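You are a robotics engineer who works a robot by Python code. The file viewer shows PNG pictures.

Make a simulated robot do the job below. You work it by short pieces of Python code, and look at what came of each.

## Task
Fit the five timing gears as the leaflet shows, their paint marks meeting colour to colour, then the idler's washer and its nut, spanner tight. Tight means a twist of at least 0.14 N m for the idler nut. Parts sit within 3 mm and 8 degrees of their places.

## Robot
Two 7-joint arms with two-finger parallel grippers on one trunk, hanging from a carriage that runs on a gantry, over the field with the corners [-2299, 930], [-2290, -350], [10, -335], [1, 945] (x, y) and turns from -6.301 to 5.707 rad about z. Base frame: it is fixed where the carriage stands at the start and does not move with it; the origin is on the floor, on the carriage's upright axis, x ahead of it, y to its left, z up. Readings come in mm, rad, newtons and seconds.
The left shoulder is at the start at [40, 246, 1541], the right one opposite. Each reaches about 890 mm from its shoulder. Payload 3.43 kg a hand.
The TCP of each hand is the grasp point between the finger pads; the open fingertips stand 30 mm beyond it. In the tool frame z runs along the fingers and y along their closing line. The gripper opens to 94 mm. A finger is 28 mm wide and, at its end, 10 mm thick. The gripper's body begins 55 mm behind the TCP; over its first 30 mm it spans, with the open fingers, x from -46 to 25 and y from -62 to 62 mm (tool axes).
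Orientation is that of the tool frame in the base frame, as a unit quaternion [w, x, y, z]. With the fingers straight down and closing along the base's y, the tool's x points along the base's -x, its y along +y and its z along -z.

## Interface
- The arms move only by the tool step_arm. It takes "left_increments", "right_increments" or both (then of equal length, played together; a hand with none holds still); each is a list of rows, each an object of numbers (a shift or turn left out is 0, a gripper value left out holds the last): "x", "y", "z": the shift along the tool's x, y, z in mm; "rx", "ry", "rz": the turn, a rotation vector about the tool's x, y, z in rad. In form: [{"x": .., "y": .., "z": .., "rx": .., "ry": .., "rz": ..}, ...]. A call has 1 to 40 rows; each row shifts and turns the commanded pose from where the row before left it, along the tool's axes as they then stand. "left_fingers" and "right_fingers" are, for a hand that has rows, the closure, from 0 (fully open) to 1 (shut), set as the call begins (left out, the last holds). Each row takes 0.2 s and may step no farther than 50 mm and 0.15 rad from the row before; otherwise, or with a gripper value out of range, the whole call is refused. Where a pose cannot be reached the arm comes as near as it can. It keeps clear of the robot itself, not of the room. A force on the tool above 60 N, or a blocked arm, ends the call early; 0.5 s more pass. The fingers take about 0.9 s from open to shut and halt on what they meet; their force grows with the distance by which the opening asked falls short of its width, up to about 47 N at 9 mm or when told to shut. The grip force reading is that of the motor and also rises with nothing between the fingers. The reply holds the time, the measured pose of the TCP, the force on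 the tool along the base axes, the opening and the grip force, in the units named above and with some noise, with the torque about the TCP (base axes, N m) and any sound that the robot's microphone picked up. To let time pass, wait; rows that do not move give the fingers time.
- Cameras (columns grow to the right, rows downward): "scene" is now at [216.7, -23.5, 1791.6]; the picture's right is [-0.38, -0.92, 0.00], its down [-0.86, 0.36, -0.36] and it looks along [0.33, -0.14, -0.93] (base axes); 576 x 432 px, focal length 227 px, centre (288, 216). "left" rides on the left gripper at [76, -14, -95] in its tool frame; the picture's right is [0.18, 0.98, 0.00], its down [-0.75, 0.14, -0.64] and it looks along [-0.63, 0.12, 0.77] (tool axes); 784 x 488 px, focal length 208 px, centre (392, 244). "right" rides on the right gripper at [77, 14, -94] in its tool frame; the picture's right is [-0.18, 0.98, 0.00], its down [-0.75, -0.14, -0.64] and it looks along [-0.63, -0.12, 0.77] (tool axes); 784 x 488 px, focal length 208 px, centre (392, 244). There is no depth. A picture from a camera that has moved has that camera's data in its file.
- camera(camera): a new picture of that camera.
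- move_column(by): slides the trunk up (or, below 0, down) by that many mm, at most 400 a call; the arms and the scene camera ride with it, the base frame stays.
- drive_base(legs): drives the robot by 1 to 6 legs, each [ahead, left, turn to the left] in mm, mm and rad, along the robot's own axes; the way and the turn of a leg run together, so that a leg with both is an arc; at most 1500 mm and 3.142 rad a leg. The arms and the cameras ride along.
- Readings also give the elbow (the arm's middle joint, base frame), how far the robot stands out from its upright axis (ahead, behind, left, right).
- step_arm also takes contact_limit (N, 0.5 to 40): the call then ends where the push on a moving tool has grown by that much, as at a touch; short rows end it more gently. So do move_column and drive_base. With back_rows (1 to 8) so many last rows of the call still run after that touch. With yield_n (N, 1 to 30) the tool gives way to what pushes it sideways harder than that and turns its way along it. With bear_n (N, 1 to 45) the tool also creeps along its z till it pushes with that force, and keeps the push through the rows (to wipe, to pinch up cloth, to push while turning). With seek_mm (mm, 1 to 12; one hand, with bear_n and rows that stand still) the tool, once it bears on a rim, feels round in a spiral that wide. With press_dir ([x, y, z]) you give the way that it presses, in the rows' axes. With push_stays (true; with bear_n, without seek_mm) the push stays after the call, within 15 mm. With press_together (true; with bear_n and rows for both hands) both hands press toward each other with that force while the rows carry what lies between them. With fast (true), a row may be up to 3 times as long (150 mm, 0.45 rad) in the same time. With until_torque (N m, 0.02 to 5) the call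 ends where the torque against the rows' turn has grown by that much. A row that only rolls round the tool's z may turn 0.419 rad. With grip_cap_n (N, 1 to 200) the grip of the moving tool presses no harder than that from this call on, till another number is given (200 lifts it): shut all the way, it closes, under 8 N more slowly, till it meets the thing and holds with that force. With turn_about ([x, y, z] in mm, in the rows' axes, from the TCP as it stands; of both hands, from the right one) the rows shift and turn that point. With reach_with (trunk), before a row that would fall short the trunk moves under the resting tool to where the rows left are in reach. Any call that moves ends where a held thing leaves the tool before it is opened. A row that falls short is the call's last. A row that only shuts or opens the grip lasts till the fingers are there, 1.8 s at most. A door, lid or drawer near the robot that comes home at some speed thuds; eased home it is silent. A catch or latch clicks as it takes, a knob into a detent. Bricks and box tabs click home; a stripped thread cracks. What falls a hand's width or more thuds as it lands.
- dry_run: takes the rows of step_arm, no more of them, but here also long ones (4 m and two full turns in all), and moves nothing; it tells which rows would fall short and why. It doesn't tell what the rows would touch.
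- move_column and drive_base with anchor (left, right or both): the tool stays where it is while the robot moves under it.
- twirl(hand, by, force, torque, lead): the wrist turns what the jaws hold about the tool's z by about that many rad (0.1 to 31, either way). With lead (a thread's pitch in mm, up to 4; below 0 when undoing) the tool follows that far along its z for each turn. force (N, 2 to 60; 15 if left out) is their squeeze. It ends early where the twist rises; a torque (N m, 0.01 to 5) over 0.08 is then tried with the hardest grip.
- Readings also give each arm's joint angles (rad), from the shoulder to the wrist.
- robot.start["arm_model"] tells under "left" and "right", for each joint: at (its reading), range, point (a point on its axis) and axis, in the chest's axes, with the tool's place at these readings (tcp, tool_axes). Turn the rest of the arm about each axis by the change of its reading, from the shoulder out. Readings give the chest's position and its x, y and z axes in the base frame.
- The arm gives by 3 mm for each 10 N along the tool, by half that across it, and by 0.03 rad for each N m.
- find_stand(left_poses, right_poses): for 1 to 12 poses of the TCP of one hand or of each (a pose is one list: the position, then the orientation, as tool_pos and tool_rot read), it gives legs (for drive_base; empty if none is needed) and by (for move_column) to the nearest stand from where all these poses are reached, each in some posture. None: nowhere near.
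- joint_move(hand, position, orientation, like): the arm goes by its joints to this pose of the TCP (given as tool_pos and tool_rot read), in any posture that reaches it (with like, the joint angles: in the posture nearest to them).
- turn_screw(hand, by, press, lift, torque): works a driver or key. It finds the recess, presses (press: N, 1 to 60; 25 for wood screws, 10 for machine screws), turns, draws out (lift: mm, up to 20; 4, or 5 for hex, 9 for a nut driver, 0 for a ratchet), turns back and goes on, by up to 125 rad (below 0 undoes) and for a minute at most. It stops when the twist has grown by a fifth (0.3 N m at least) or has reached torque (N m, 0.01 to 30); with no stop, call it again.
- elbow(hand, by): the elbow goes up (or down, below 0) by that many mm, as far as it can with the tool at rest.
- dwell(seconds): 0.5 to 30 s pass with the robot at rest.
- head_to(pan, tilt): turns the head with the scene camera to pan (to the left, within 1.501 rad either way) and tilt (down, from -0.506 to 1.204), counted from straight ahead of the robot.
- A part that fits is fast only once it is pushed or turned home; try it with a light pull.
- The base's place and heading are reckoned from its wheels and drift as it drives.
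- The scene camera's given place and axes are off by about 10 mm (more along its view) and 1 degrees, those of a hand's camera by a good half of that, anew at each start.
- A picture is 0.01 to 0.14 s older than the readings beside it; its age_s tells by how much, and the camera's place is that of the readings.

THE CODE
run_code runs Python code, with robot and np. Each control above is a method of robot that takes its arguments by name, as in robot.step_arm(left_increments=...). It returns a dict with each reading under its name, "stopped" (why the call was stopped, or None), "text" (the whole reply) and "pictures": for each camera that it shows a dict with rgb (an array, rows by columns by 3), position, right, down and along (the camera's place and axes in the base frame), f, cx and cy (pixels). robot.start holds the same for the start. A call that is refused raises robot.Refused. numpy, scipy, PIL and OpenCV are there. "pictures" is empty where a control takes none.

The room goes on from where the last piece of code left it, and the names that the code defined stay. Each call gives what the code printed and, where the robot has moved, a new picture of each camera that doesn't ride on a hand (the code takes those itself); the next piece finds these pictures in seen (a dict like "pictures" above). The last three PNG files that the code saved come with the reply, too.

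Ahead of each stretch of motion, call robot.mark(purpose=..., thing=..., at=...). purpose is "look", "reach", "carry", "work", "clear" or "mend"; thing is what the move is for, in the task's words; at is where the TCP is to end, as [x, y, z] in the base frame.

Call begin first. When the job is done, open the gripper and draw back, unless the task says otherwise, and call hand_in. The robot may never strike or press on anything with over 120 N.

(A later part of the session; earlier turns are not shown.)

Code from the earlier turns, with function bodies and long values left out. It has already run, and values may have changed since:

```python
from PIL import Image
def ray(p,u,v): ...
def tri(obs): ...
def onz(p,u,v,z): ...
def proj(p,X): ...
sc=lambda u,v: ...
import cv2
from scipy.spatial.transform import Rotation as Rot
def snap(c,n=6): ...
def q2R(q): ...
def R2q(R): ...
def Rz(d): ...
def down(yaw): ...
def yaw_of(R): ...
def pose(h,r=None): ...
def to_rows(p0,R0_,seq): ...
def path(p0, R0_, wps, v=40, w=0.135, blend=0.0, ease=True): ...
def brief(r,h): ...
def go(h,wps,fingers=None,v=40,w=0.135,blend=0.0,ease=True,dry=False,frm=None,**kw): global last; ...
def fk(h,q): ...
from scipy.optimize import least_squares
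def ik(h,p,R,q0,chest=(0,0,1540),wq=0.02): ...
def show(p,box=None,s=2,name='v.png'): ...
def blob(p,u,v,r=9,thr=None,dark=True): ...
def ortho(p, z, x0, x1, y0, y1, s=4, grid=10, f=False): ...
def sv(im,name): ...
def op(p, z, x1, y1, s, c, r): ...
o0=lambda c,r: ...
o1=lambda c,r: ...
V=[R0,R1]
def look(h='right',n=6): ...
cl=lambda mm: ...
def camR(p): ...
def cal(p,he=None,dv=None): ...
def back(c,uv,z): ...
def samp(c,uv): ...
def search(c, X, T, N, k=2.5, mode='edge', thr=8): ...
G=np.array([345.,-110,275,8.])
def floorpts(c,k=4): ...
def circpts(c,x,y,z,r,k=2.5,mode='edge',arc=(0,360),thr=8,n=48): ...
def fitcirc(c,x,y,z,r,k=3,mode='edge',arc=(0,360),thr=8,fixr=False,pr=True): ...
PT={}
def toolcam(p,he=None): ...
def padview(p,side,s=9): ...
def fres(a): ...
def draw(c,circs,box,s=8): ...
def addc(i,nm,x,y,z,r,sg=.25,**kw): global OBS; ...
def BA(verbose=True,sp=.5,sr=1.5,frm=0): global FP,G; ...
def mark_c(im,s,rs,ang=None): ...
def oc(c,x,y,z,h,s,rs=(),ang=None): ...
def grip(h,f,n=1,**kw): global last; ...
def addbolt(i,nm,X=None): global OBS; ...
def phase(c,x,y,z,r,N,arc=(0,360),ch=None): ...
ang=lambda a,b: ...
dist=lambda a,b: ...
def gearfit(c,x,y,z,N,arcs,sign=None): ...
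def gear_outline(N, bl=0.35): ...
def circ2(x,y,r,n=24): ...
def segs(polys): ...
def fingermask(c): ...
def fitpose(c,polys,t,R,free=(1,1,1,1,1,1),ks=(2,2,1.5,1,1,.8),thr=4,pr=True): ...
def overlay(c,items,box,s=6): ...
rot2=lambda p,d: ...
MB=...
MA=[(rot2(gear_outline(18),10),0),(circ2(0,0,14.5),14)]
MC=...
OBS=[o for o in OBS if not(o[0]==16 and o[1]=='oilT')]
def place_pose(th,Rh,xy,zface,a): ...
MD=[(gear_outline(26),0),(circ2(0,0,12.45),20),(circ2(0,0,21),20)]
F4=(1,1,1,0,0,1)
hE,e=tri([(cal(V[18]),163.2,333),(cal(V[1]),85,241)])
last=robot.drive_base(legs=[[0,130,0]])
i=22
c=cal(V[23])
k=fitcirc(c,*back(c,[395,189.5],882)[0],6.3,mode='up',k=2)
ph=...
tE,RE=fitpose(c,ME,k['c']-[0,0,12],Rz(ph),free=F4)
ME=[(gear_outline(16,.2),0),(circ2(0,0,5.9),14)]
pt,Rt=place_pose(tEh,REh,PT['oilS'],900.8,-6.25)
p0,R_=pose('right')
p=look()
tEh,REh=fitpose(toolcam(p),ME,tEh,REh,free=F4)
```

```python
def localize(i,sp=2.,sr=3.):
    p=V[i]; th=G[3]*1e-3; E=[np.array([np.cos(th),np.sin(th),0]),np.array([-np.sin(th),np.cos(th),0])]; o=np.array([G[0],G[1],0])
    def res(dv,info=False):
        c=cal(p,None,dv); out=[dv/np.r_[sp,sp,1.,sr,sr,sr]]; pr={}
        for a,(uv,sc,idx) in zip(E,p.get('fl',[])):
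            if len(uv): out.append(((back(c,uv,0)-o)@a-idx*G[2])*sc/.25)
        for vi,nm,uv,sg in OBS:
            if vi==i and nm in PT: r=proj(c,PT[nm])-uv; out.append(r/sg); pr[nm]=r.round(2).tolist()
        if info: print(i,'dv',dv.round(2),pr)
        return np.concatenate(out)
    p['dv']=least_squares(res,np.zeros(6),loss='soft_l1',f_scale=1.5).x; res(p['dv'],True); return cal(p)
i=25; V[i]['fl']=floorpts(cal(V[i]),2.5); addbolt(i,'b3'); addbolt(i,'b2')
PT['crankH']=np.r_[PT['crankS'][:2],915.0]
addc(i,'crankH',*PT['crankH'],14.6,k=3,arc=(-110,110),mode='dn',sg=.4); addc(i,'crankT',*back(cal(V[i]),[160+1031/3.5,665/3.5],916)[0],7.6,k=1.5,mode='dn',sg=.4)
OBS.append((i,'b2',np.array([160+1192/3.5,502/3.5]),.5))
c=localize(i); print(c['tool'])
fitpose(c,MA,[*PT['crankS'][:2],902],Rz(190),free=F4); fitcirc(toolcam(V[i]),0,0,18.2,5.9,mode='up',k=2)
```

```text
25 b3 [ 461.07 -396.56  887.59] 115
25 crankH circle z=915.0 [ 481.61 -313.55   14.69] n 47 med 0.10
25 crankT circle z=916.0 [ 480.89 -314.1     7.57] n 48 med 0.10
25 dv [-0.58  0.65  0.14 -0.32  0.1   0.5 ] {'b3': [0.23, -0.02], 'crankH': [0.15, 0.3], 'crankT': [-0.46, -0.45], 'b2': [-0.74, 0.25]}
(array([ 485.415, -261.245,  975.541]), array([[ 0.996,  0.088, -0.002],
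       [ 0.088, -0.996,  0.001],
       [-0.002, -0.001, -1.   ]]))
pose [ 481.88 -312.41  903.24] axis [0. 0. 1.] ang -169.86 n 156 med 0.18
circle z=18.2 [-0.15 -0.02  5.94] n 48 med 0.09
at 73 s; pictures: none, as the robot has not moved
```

```python
pt,Rt=place_pose(tEh,REh,PT['oilS'],900.8,-6.25); print(pt)
go('right',[([pt[0],pt[1],967],Rt),(pt-[0,0,5],Rt)],v=4,w=.05,frm=cal(V[25])['tool'],contact_limit=10)
p=look(); show(p,(160,0,620,300),3.5)
tEh,REh=fitpose(toolcam(p),ME,tEh,REh,free=F4)
```

```text
[ 483.388 -262.034  932.918]
t=76.7 right pos [ 483.6 -261.9  934.2] yaw -174.61 z-axis [-0.002 -0.    -1.   ] F [1.6, -0.9, -0.7] T [-0.04, -0.01, 0.0] open 25.5 grip 47.1 q [0.859, 0.709, -1.431, 0.948, -0.976, -0.222, -1.531] stopped: stopped in row 14 (right hand): the force on the tool changed by as much as was asked; the commanded pose now lies on the row's line, as far along as the tool got {"right joints allow a turn about the tool's z of": [6.283, -2.094], 'stopped in row 14 (right hand)': "the force on the tool changed by as much as was asked; the commanded pose now lies on the row's line, as far along as the tool got"}
view 26 cam in tool [ 76.158  14.824 -93.354]
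pose [-0.06  0.02 31.95] axis [-0.001 -0.001 -1.   ] ang 11.41 n 82 med 0.19
at 77 s; pictures: scene, v.png
```

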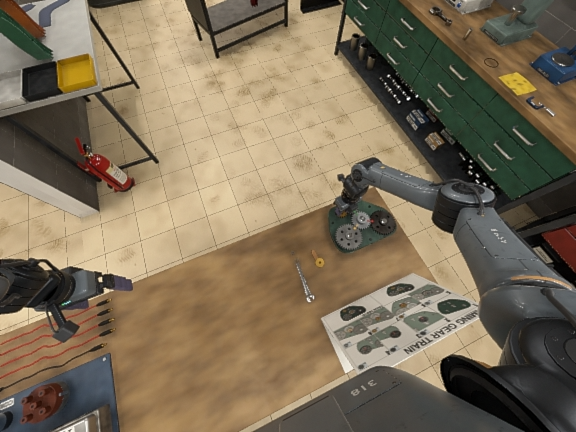

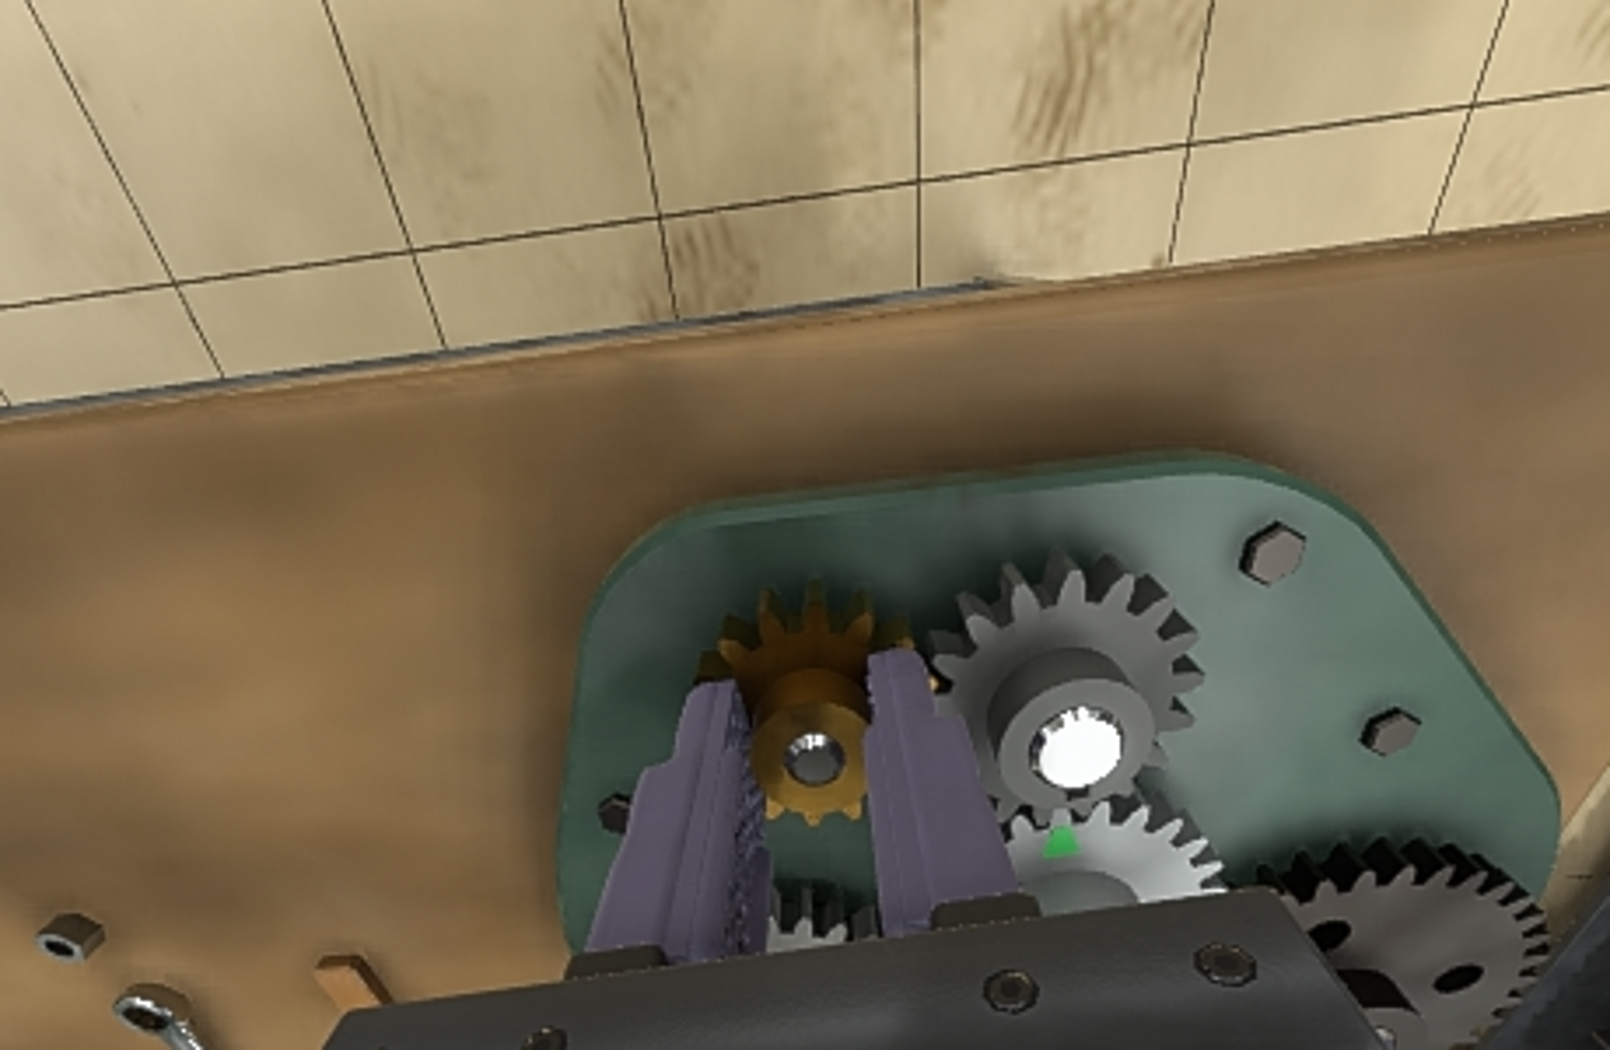

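```python
wo={14:(492.7,98.7),18:(238.5,248),23:(635,217.5),7:(25,147.5),1:(258,243)}
hW,e=tri([(cal(V[i]),*uv) for i,uv in wo.items()]); print(hW,np.round(e,2))
def circ3(t,n,r,m=48):
    n=n/np.linalg.norm(n); a=np.cross([0,1,0],n); a/=np.linalg.norm(a); b=np.cross(n,a); th=np.linspace(0,2*np.pi,m,endpoint=False)
    N=np.outer(np.cos(th),a)+np.outer(np.sin(th),b); return t+r*N,np.cross(n,N),N
def wview(c,curves,X0,h=30,s=6):
    u,v=proj(c,X0); box=np.array([int(u-h),int(v-h),int(u-h)+2*h,int(v-h)+2*h])
    im=np.array(Image.fromarray(c['rgb']).crop(tuple(box)).resize((2*h*s,2*h*s),Image.BICUBIC))
    for X in curves: cv2.polylines(im,[(((proj(c,X)-box[:2])*s-.5)*16).astype(np.int32)],True,(255,0,0),1,cv2.LINE_AA,4)
    return im
w=np.r_[hW,-.4,0,17.5]; vs=[14,18,23,7,1,19,24,15]
for k in (5,4,3,2,1.5,1.5):
    E=[]
    for i in vs:
        c=cal(V[i]); X,T,N=circ3(w[:3],np.r_[w[3:5],1],w[5]); E.append((c,*search(c,X,T,N,k)))
    def f(w):
        out=[]; n=np.r_[w[3:5],1]
        for c,uv,sc in E:
            d=back(c,uv,870)-c['position']; X=c['position']+d*((w[:3]-c['position'])@n/(d@n))[:,None]
            out.append((np.linalg.norm(X-w[:3],axis=1)-w[5])*sc)
        return np.concatenate(out)
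    s=least_squares(f,w,loss='soft_l1',f_scale=.5); w=s.x
print(w,np.median(abs(s.fun)),'tilt',np.degrees(np.arctan(np.hypot(*w[3:5]))))
ims=[wview(cal(V[i]),[circ3(w[:3],np.r_[w[3:5],1],r)[0] for r in (w[5],4.3)],w[:3],45,4) for i in vs]
sv(np.vstack([np.hstack(ims[:4]),np.hstack(ims[4:])]),'o.png')
```

```text
[324.902 -86.288 866.438] [1.32 1.5  0.67 0.69 0.5 ]
[324.05  -87.7   866.711  -0.284  -0.011  18.631] 0.39887045149924544 tilt 15.877038613695388
at 77 s; pictures: o.png
```

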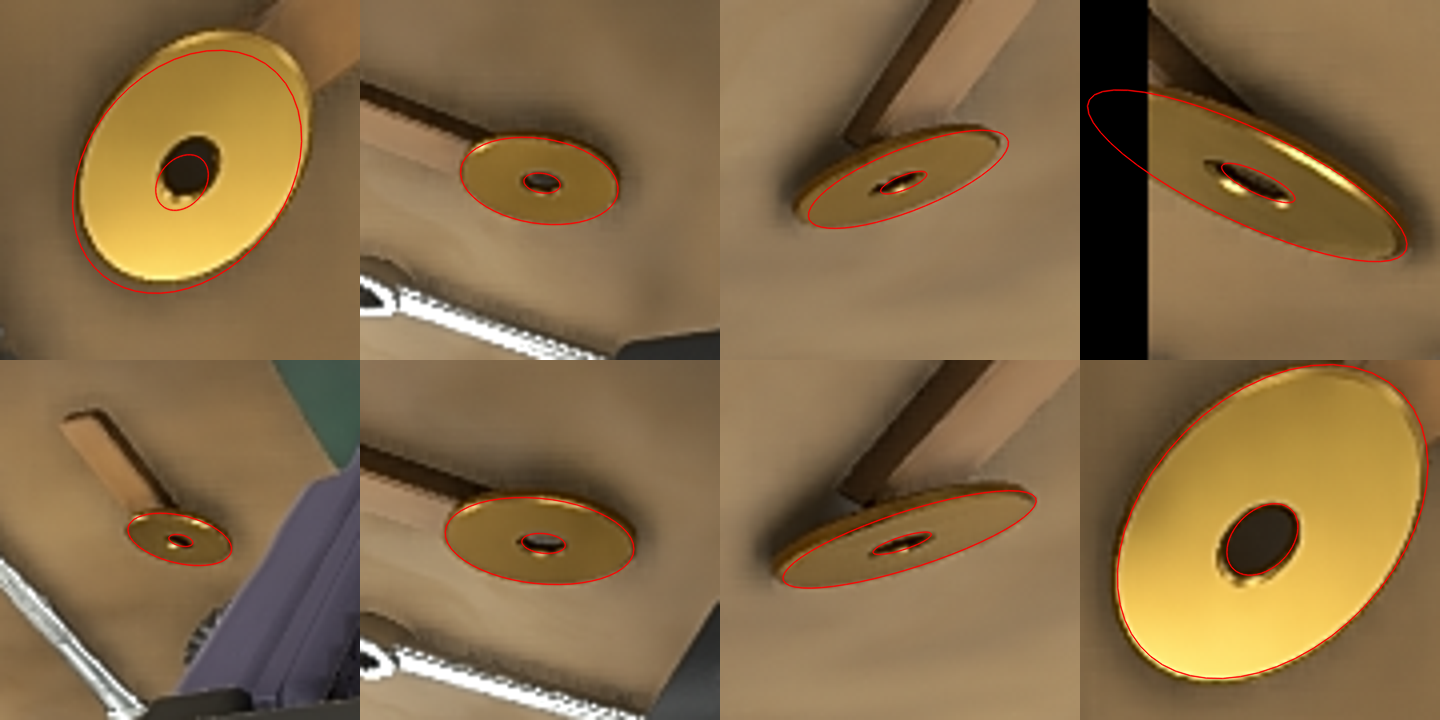

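```python
nW=np.r_[w[3],0,1]; nW/=np.linalg.norm(nW); cW=np.array([324.5,-87.5,866.6])
RW=Rot.from_euler('y',-np.degrees(np.arctan(-w[3])),degrees=True).as_matrix()@down(180); print(RW[:,2],nW)
p0,R_=pose('right')
robot.mark(purpose='clear',thing='brass timing gear',at=(p0+[0,0,40]).tolist())
grip('right',cl(38))
robot.mark(purpose='reach',thing="idler's washer",at=(cW+27*nW).tolist())
p0,R_=pose('right')
go('right',[(p0+[0,0,42],R_),([380,-140,975],RW),(cW+62*nW,RW)],v=30,blend=.7)
p=look(); show(p,(160,0,620,300),3.5)
```

```text
[ 0.273  0.    -0.962] [-0.273  0.     0.962]
t=77.6 right pos [ 483.2 -261.4  933.8] yaw -174.61 z-axis [-0.002 -0.    -1.   ] F [0.1, -0.4, 0.1] T [0.01, -0.01, 0.01] open 38.3 grip 0.0 q [0.859, 0.707, -1.433, 0.948, -0.976, -0.222, -1.531] stopped: None {'left_mean force': [-0.37, -0.28, -0.19], 'right_mean force': [0.93, -0.25, -0.71], "right joints allow a turn about the tool's z of": [6.283, -2.094]}
t=80.4 right pos [306.2 -87.  924.8] yaw -179.53 z-axis [ 0.279  0.001 -0.96 ] F [0.2, -0.4, 0.6] T [0.0, 0.0, 0.01] open 38.3 grip 0.0 q [0.51, 0.864, -1.56, 1.796, -0.38, -0.899, -1.279] stopped: None {"right joints allow a turn about the tool's z of": [5.236, -2.443]}
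view 27 cam in tool [ 77.22   14.905 -94.794]
at 80 s; pictures: scene, v.png
```

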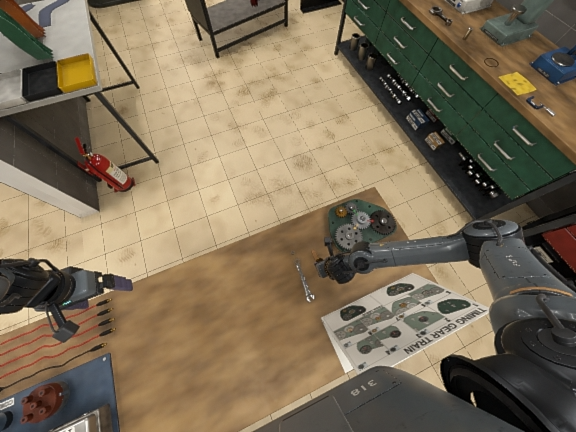

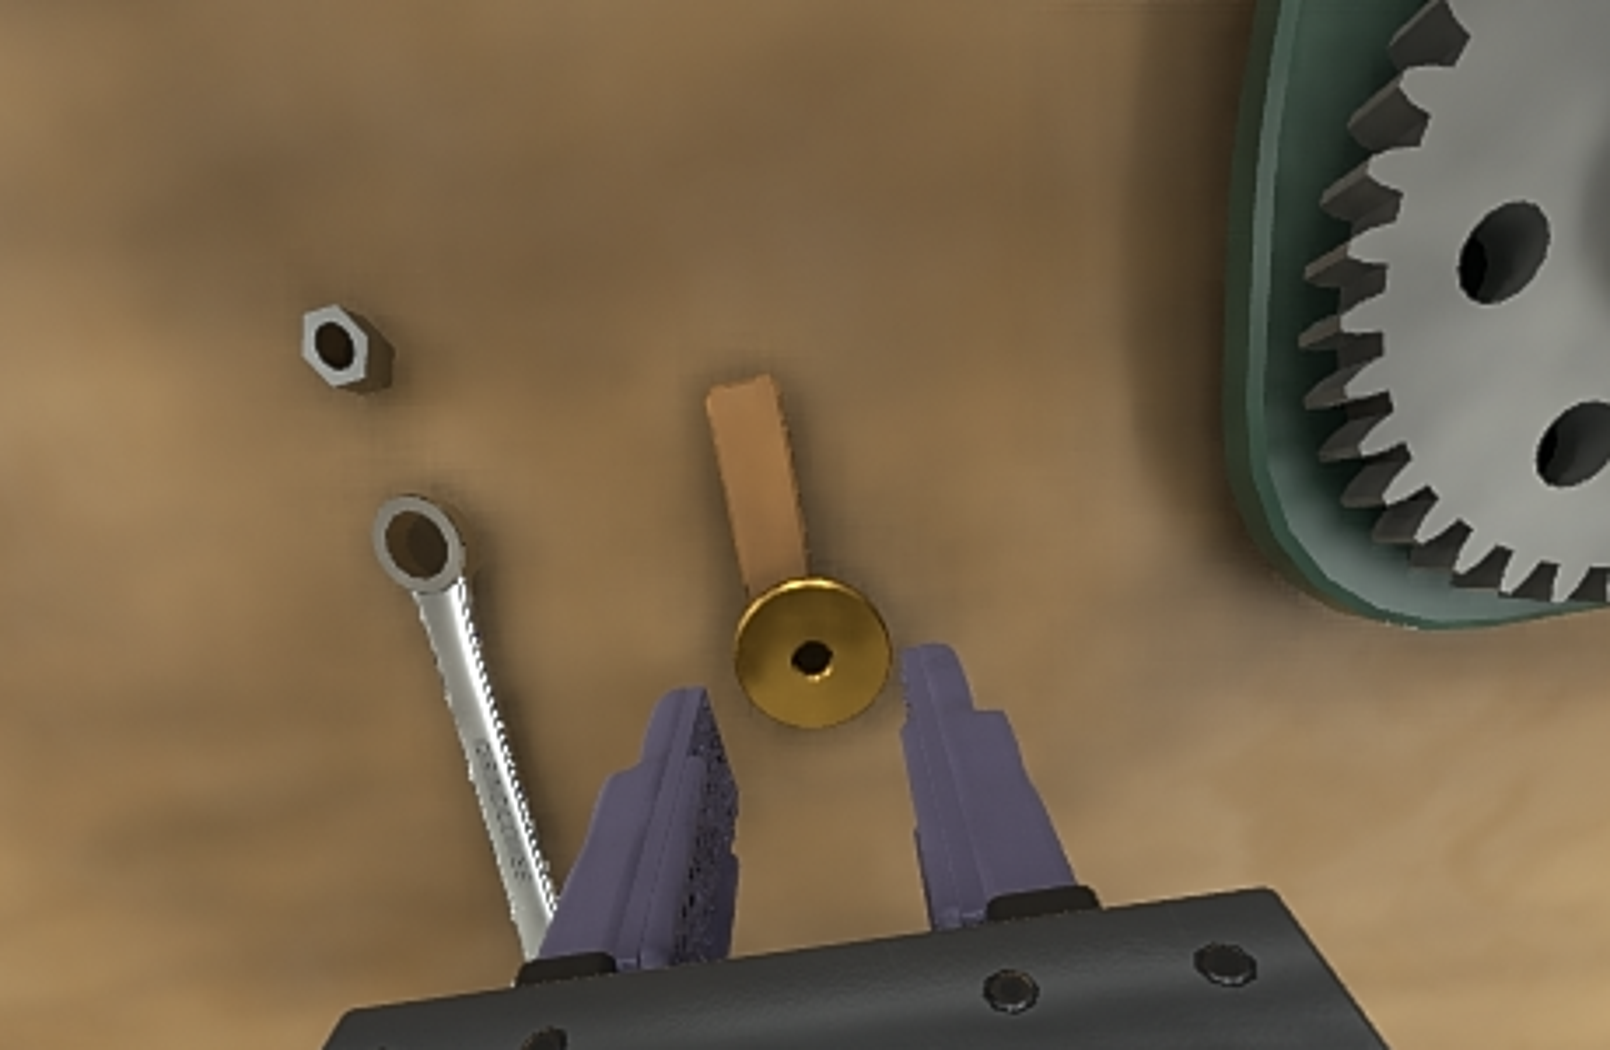

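```python
tc=toolcam(V[27]); t,R_=cal(V[27])['tool']; e=R_.T@(cW-t); print(e)
k=fitcirc(tc,*e[:2],e[2]+1.3,18.3,k=3)
tgt=t+R_@np.array([k['c'][0]+2.5,k['c'][1],e[2]-30+7])
go('right',[(tgt-R_[:,2]*20,R_),(tgt,R_)],v=3.5,frm=(t,R_),fingers=cl(48),contact_limit=3)
p=look(); show(p,(290,130,500,290),7)
```

```text
[ 1.34   0.57  60.994]
circle z=62.3 [ 0.74 -0.02 18.4 ] n 48 med 0.33
t=83.4 right pos [318.7 -87.7 892.6] yaw -179.54 z-axis [ 0.279  0.003 -0.96 ] F [0.4, 0.2, 0.4] T [0.0, -0.02, -0.01] open 48.0 grip 0.1 q [0.506, 0.799, -1.58, 1.66, -0.325, -0.833, -1.325] stopped: stopped in row 12 (right hand): the force on the tool changed by as much as was asked; the commanded pose now lies on the row's line, as far along as the tool got {"right joints allow a turn about the tool's z of": [4.887, -2.443], 'stopped in row 12 (right hand)': "the force on the tool changed by as much as was asked; the commanded pose now lies on the row's line, as far along as the tool got"}
view 28 cam in tool [ 77.185  14.992 -95.772]
at 83 s; pictures: scene, v.png
```

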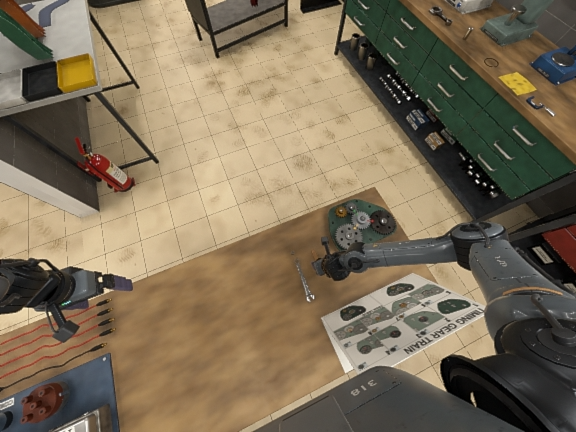

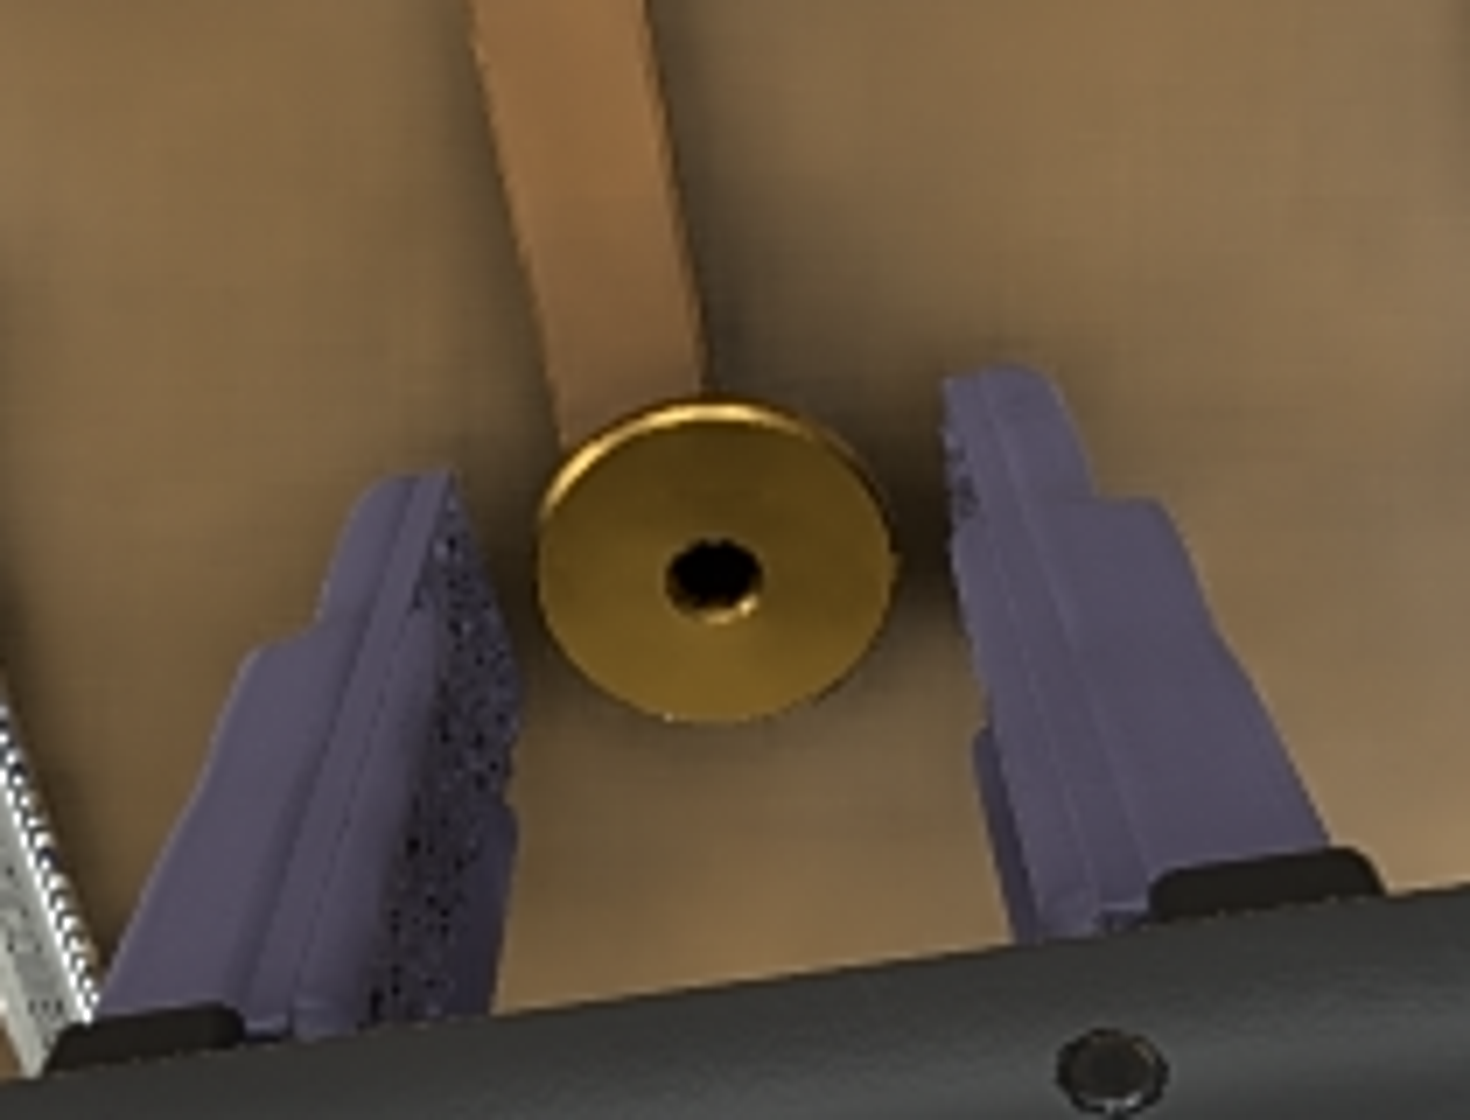

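```python
grip('right',1.0,grip_cap_n=22)
p=look(); show(p,(290,130,500,290),4,'a.png')
assert 33<last['right_opening']<39
x,y,_=PT['idlerS']
robot.mark(purpose='carry',thing="idler's washer",at=[x+2.5,y,953])
p0,R_=pose('right')
go('right',[(p0-R_[:,2]*30,R_),([335,-110,965],Rot.from_euler('y',-8,degrees=True).as_matrix()@down(180)),([x-20,y+60,995],down(180)),([x+2.5,y,977],down(180))],v=26,blend=.7)
p=look(); show(p,(260,100,540,300),5)
```

```text
t=84.9 right pos [318.6 -87.7 892.6] yaw -179.66 z-axis [ 0.281  0.003 -0.96 ] F [-0.9, -0.3, 0.7] T [0.01, 0.01, -0.01] open 36.4 grip 22.7 q [0.506, 0.799, -1.58, 1.66, -0.323, -0.833, -1.325] stopped: None {'left_mean force': [-0.15, 0.05, -0.37], 'right_mean force': [0.16, -0.06, 0.27], "right joints allow a turn about the tool's z of": [4.887, -2.443]}
view 29 cam in tool [ 77.405  14.867 -95.614]
t=88.2 right pos [ 417.1 -323.1  978.4] yaw -180.00 z-axis [-0.002  0.002 -1.   ] F [0.8, 0.6, 0.9] T [0.0, 0.0, 0.01] open 36.0 grip 22.4 q [0.733, 1.016, -1.281, 1.309, -1.025, -0.274, -1.417] stopped: None {"right joints allow a turn about the tool's z of": [6.283, -1.745]}
view 30 cam in tool [ 77.111  13.111 -94.381]
at 88 s; pictures: scene, a.png, v.png
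```

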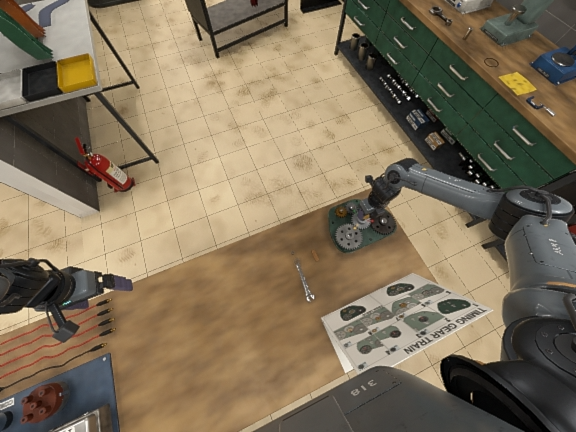

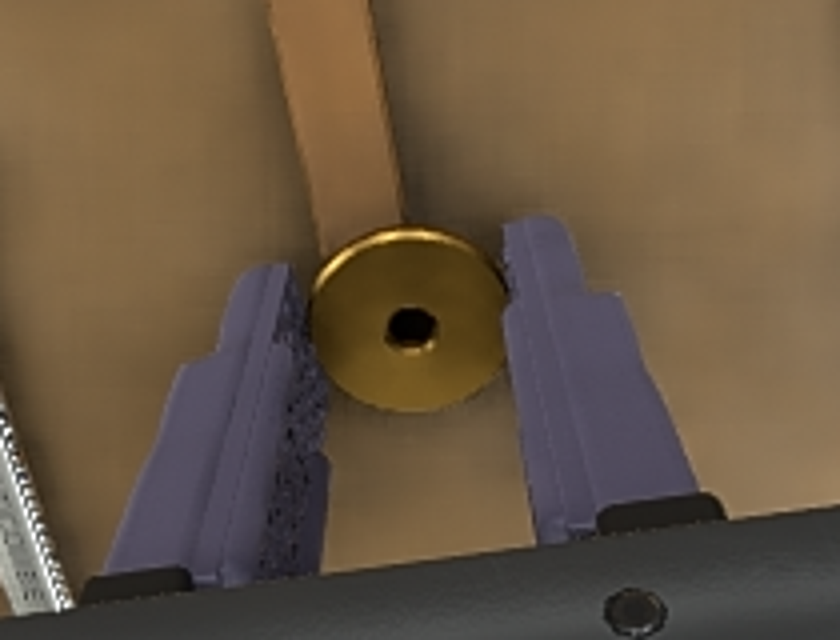

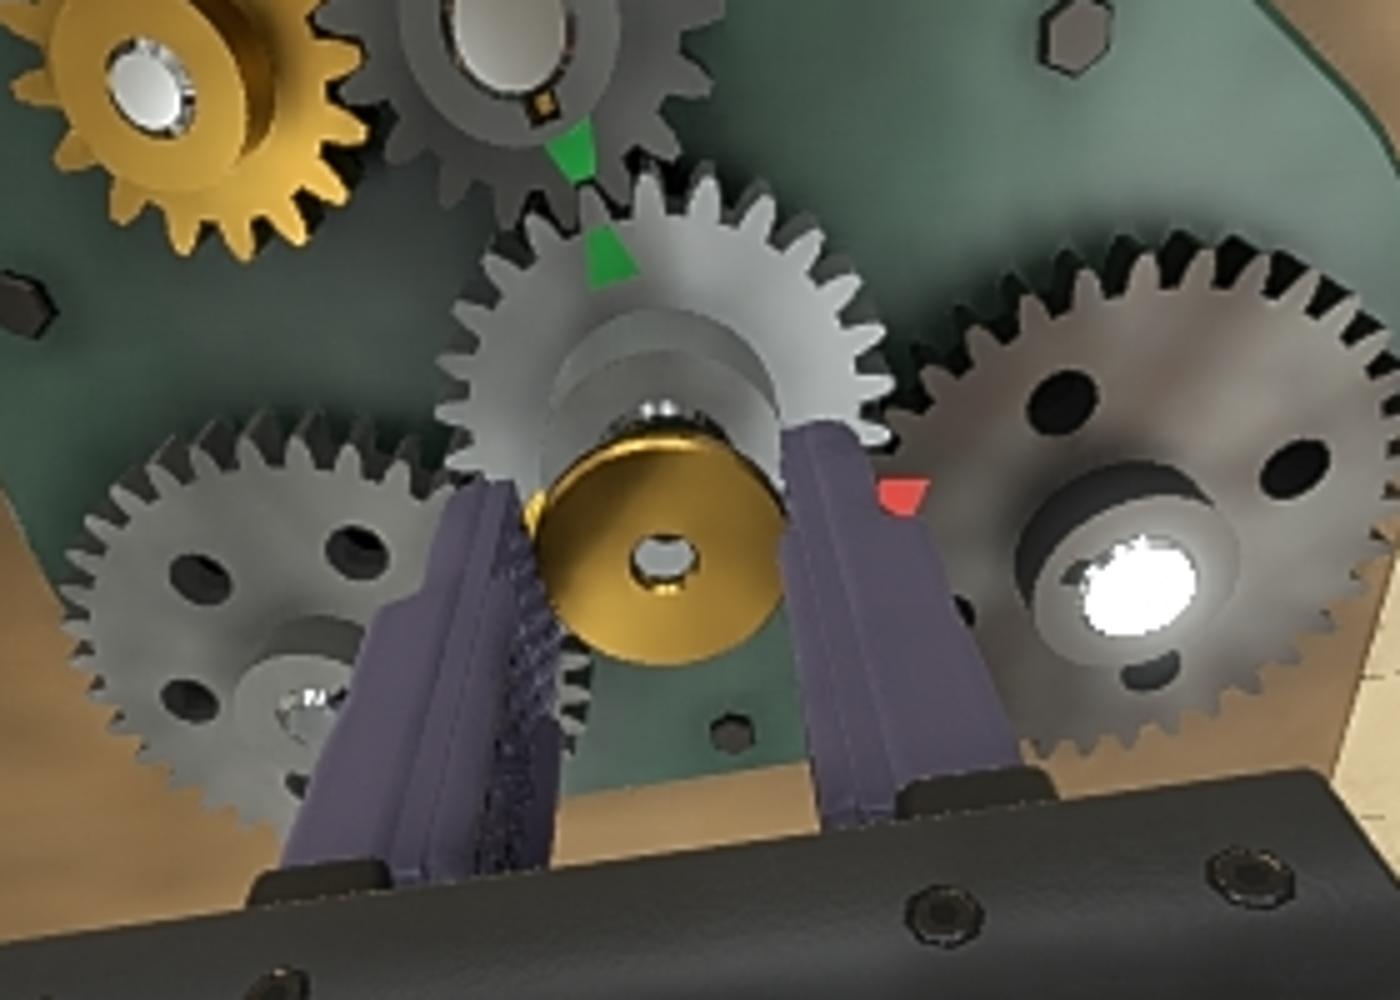

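```python
i=30; V[i]['fl']=floorpts(cal(V[i]),2.5); addbolt(i,'b3'); addbolt(i,'b4'); addc(i,'crankT',*PT['crankT'],7.6,k=2,mode='dn',sg=.4); addc(i,'oilT',*PT['oilT'],4.5,k=2,mode='dn',sg=.5)
c=localize(i); print(c['tool'])
F3=(1,1,0,0,0,1)
for j in (22,30):
    fitpose(cal(V[j]),MD[:1],[*PT['idlerS'][:2],901],Rz(6.7),free=F3)
fitpose(c,MB,[*PT['camS'][:2],900.8],Rz(63.7),free=F4); fitpose(c,MC,[*PT['pumpS'][:2],900.8],Rz(-60.5),free=F4); fitpose(c,ME[:1],[*PT['oilS'][:2],900.8],Rz(-6.2),free=F4)
for j in (27,28,29,30):
    tc=toolcam(V[j]); z=28.1+(34.4 if j==27 else 0)
    kW=fitcirc(tc,-2.5+(3 if j==27 else 0),0,z,18.4,k=2); fitcirc(tc,*kW['c'][:2],z-1.5,4.9,k=1.2)
sv(np.hstack([draw(tc,[kW],(360,180,425,240),12),overlay(tc,[([(circ2(0,0,18),0),(circ2(0,0,18),3),(circ2(0,0,4.4),0),(circ2(0,0,4.4),3)],np.r_[kW['c'][:2],26.6],np.eye(3))],(360,180,425,240),12)]),'o.png')
```

```text
30 b3 [ 459.42 -397.33  887.59] 100
30 b4 [ 326.42 -323.25  887.34] 99
30 crankT circle z=915.9 [ 479.59 -314.24    7.53] n 48 med 0.10
30 oilT circle z=916.9 [ 482.13 -263.31    4.54] n 48 med 0.09
30 dv [1.1  1.05 0.14 0.28 1.2  1.16] {'b3': [0.07, 0.05], 'b4': [-0.02, 0.02], 'crankT': [0.0, -0.11], 'oilT': [-0.18, -0.14]}
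(array([ 418.203, -322.049,  978.545]), array([[ 1.   , -0.   , -0.001],
       [-0.   , -1.   ,  0.001],
       [-0.001, -0.001, -1.   ]]))
pose [ 415.22 -321.94  901.  ] axis [0. 0. 1.] ang 6.76 n 248 med 0.20
pose [ 415.41 -321.75  901.  ] axis [0. 0. 1.] ang 6.78 n 151 med 0.19
pose [ 372.93 -404.12  901.32] axis [0. 0. 1.] ang 63.72 n 327 med 0.11
pose [ 371.24 -239.48  900.91] axis [0. 0. 1.] ang -60.47 n 305 med 0.18
pose [ 483.03 -262.63  902.39] axis [0. 0. 1.] ang -6.00 n 159 med 0.18
circle z=62.5 [ 0.72 -0.03 18.46] n 46 med 0.35
circle z=61.0 [ 1.74 -0.05  4.44] n 48 med 0.10
circle z=28.1 [-2.58 -0.93 18.38] n 45 med 0.06
circle z=26.6 [-1.86 -0.8   5.01] n 38 med 0.10
circle z=28.1 [-1.77 -0.31 18.93] n 43 med 0.19
circle z=26.6 [-1.76 -0.08  4.91] n 39 med 0.11
circle z=28.1 [-1.7  -0.1  19.01] n 43 med 0.20
circle z=26.6 [-2.   -0.25  4.73] n 38 med 0.27
at 88 s; pictures: o.png
```

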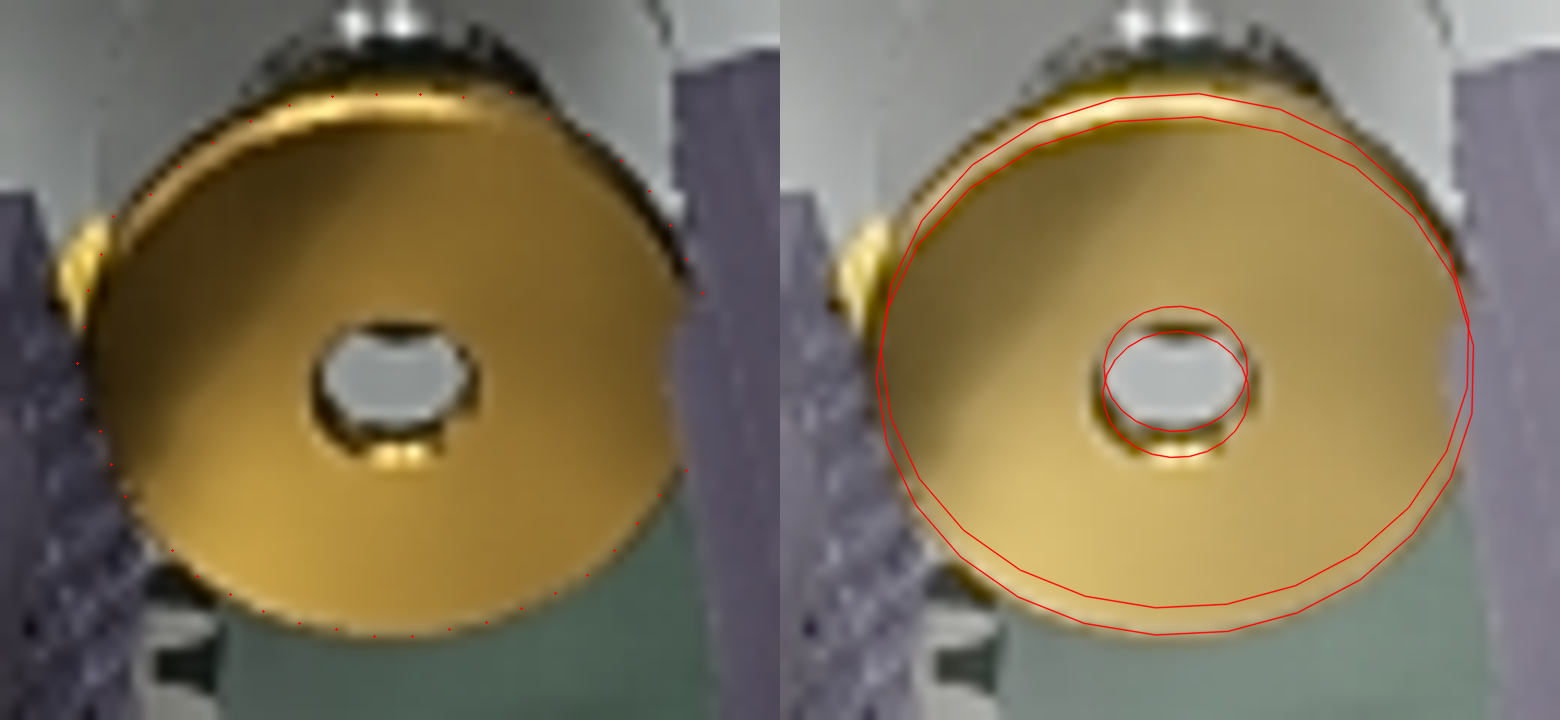

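```python
def plateloc(i):
    V[i]['fl']=floorpts(cal(V[i]),2.5)
    for rep in range(2):
        c=cal(V[i]); fm=fingermask(c)
        def vis(nm,m=14):
            u,v=proj(c,PT[nm]); return m<u<784-m and m<v<300 and not fm[int(v)-6:int(v)+7,int(u)-6:int(u)+7].mean()>.5
        import io,contextlib
        with contextlib.redirect_stdout(io.StringIO()):
            for b in ('b3','b4'):
                if vis(b): addbolt(i,b)
            if vis('crankT',6): addc(i,'crankT',*PT['crankT'],7.55,k=1.5,mode='dn',sg=.4,fixr=True)
            if vis('oilT',6): addc(i,'oilT',*PT['oilT'],4.5,k=1.5,mode='dn',sg=.5,fixr=True)
        c=localize(i)
    print('tool',c['tool'][0],c['tool'][1][:,2]); return c
sx,sy=PT['idlerS'][:2]
go('right',[([sx+2.1,sy,970],down(180))],v=5,frm=cal(V[30])['tool'])
p=look(); c=plateloc(31); t,R_=c['tool']; print('washer centre',t+R_@[-2.1,-.05,29])
```

```text
t=89.2 right pos [ 417.3 -320.3  966.8] yaw 179.89 z-axis [-0.002  0.    -1.   ] F [-0.7, 1.0, -1.0] T [0.0, -0.03, 0.02] open 36.0 grip 22.5 q [0.724, 0.998, -1.286, 1.285, -1.007, -0.272, -1.428] stopped: None {"right joints allow a turn about the tool's z of": [6.283, -1.745]}
view 31 cam in tool [ 76.939  15.646 -96.154]
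31 dv [ 0.41 -0.5   2.52  0.03  0.52 -0.25] {'b3': [0.11, 0.09], 'crankT': [-0.05, -0.11], 'oilT': [-0.21, -0.06]}
31 dv [ 0.4  -0.5   2.51  0.03  0.52 -0.25] {'b3': [0.09, 0.08], 'crankT': [-0.01, -0.08], 'oilT': [-0.23, -0.08]}
tool [ 417.703 -320.803  969.312] [-0.002  0.    -1.   ]
washer centre [ 415.544 -320.742  940.316]
at 89 s; pictures: scene
```

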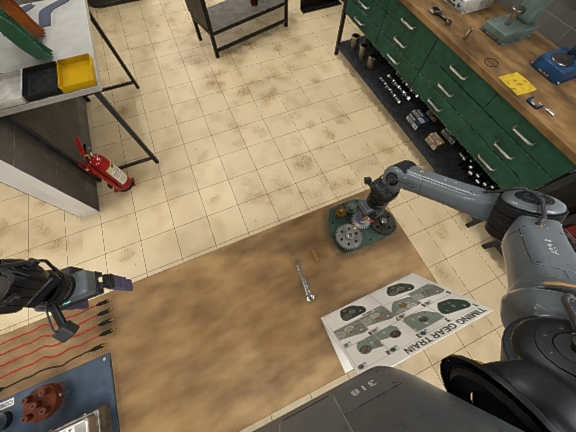

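```python
t,R_=c['tool']
go('right',[(t+[-.1,-.6,-.8],R_),(t+[-.1,-.6,-21],R_)],v=2,frm=(t,R_),contact_limit=3.5)
p=look(); c=plateloc(32); show(p,(260,100,540,300),5)
```

```text
t=90.5 right pos [ 417.  -322.7  965.5] yaw 179.89 z-axis [-0.002  0.    -1.   ] F [-0.1, 0.7, -0.4] T [0.0, 0.05, -0.01] open 36.0 grip 23.1 q [0.721, 0.997, -1.288, 1.278, -1.0, -0.271, -1.433] stopped: stopped in row 4 (right hand): the force on the tool changed by as much as was asked; the commanded pose now lies on the row's line, as far along as the tool got {"right joints allow a turn about the tool's z of": [6.283, -1.745], 'stopped in row 4 (right hand)': "the force on the tool changed by as much as was asked; the commanded pose now lies on the row's line, as far along as the tool got"}
view 32 cam in tool [ 76.835  13.246 -95.854]
32 dv [-0.31  0.89  1.38 -0.71  2.18 -0.91] {'b3': [0.05, 0.05], 'crankT': [-0.04, -0.11], 'oilT': [-0.29, 0.01]}
32 dv [-0.32  0.89  1.37 -0.71  2.17 -0.91] {'b3': [0.04, 0.07], 'crankT': [-0.02, -0.11], 'oilT': [-0.3, -0.05]}
tool [ 416.678 -321.809  966.873] [-0.002  0.    -1.   ]
at 90 s; pictures: scene, v.png
```

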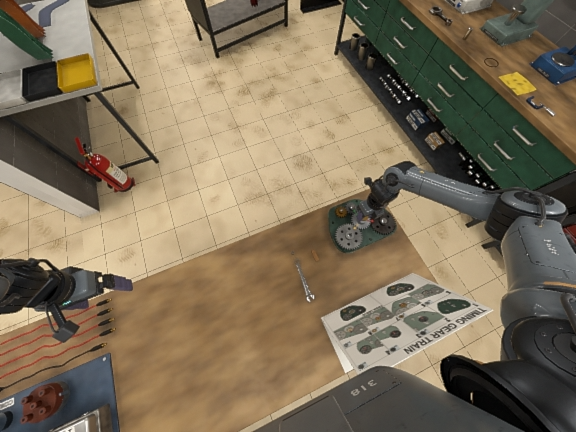

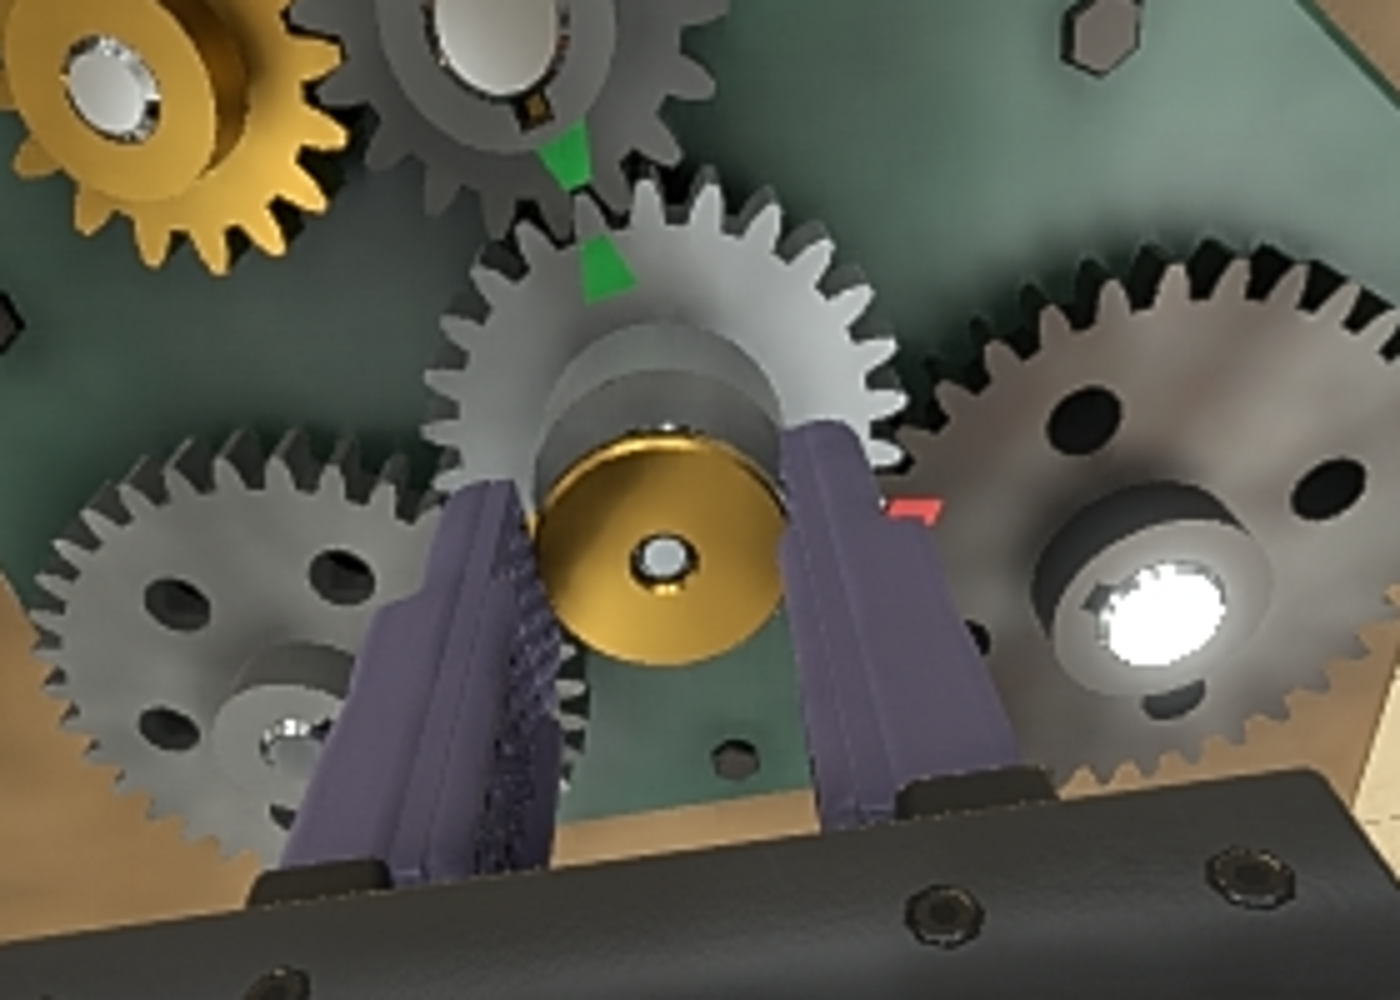

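```python
addc(32,'studT',sx,sy,938,2.9,k=1.2,mode='dn'); addc(16,'studT',sx,sy,938,2.9,k=2,mode='dn'); addc(21,'studT',sx,sy-1,938,2.9,k=2); addc(17,'studT',sx,sy,938,2.9,k=3,mode='dn')
print(tri([(cal(V[o[0]]),*o[2]) for o in OBS if o[1]=='studT' and o[0] in (16,32)]))
t,R_=c['tool']
go('right',[(t+[.9,.35,0],R_),(t+[1.,.35,-19],R_)],v=2,frm=(t,R_),contact_limit=5)
p=look(); c=plateloc(33); show(p,(260,100,540,300),5)
```

```text
32 studT circle z=938.0 [ 414.73 -321.58    3.12] n 48 med 0.11
16 studT circle z=938.0 [ 415.08 -321.69    2.99] n 48 med 0.07
21 studT circle z=938.0 [ 415.47 -322.11    2.99] n 42 med 0.12
17 studT circle z=938.0 [ 414.97 -323.      3.03] n 48 med 0.09
(array([ 414.939, -321.647,  938.364]), [np.float64(0.032094342321236015), np.float64(0.03209434232132564)])
t=91.7 right pos [ 417.3 -323.   965.7] yaw 179.89 z-axis [-0.002  0.    -1.   ] F [0.3, -0.1, -0.1] T [0.0, 0.01, 0.0] open 36.0 grip 22.5 q [0.721, 0.997, -1.288, 1.278, -1.0, -0.271, -1.433] stopped: stopped in row 4 (right hand): the force on the tool changed by as much as was asked; the commanded pose now lies on the row's line, as far along as the tool got {"right joints allow a turn about the tool's z of": [6.283, -1.745], 'stopped in row 4 (right hand)': "the force on the tool changed by as much as was asked; the commanded pose now lies on the row's line, as far along as the tool got"}
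view 33 cam in tool [ 76.735  13.146 -95.854]
33 dv [-0.36  0.95  1.36 -0.72  2.15 -0.93] {'b3': [0.07, 0.1], 'crankT': [-0.04, -0.11], 'oilT': [-0.27, -0.06]}
33 dv [-0.36  0.95  1.36 -0.72  2.15 -0.93] {'b3': [0.08, 0.1], 'crankT': [-0.04, -0.1], 'oilT': [-0.29, -0.07]}
tool [ 416.936 -322.049  967.063] [-0.002  0.    -1.   ]
at 92 s; pictures: scene, v.png
```

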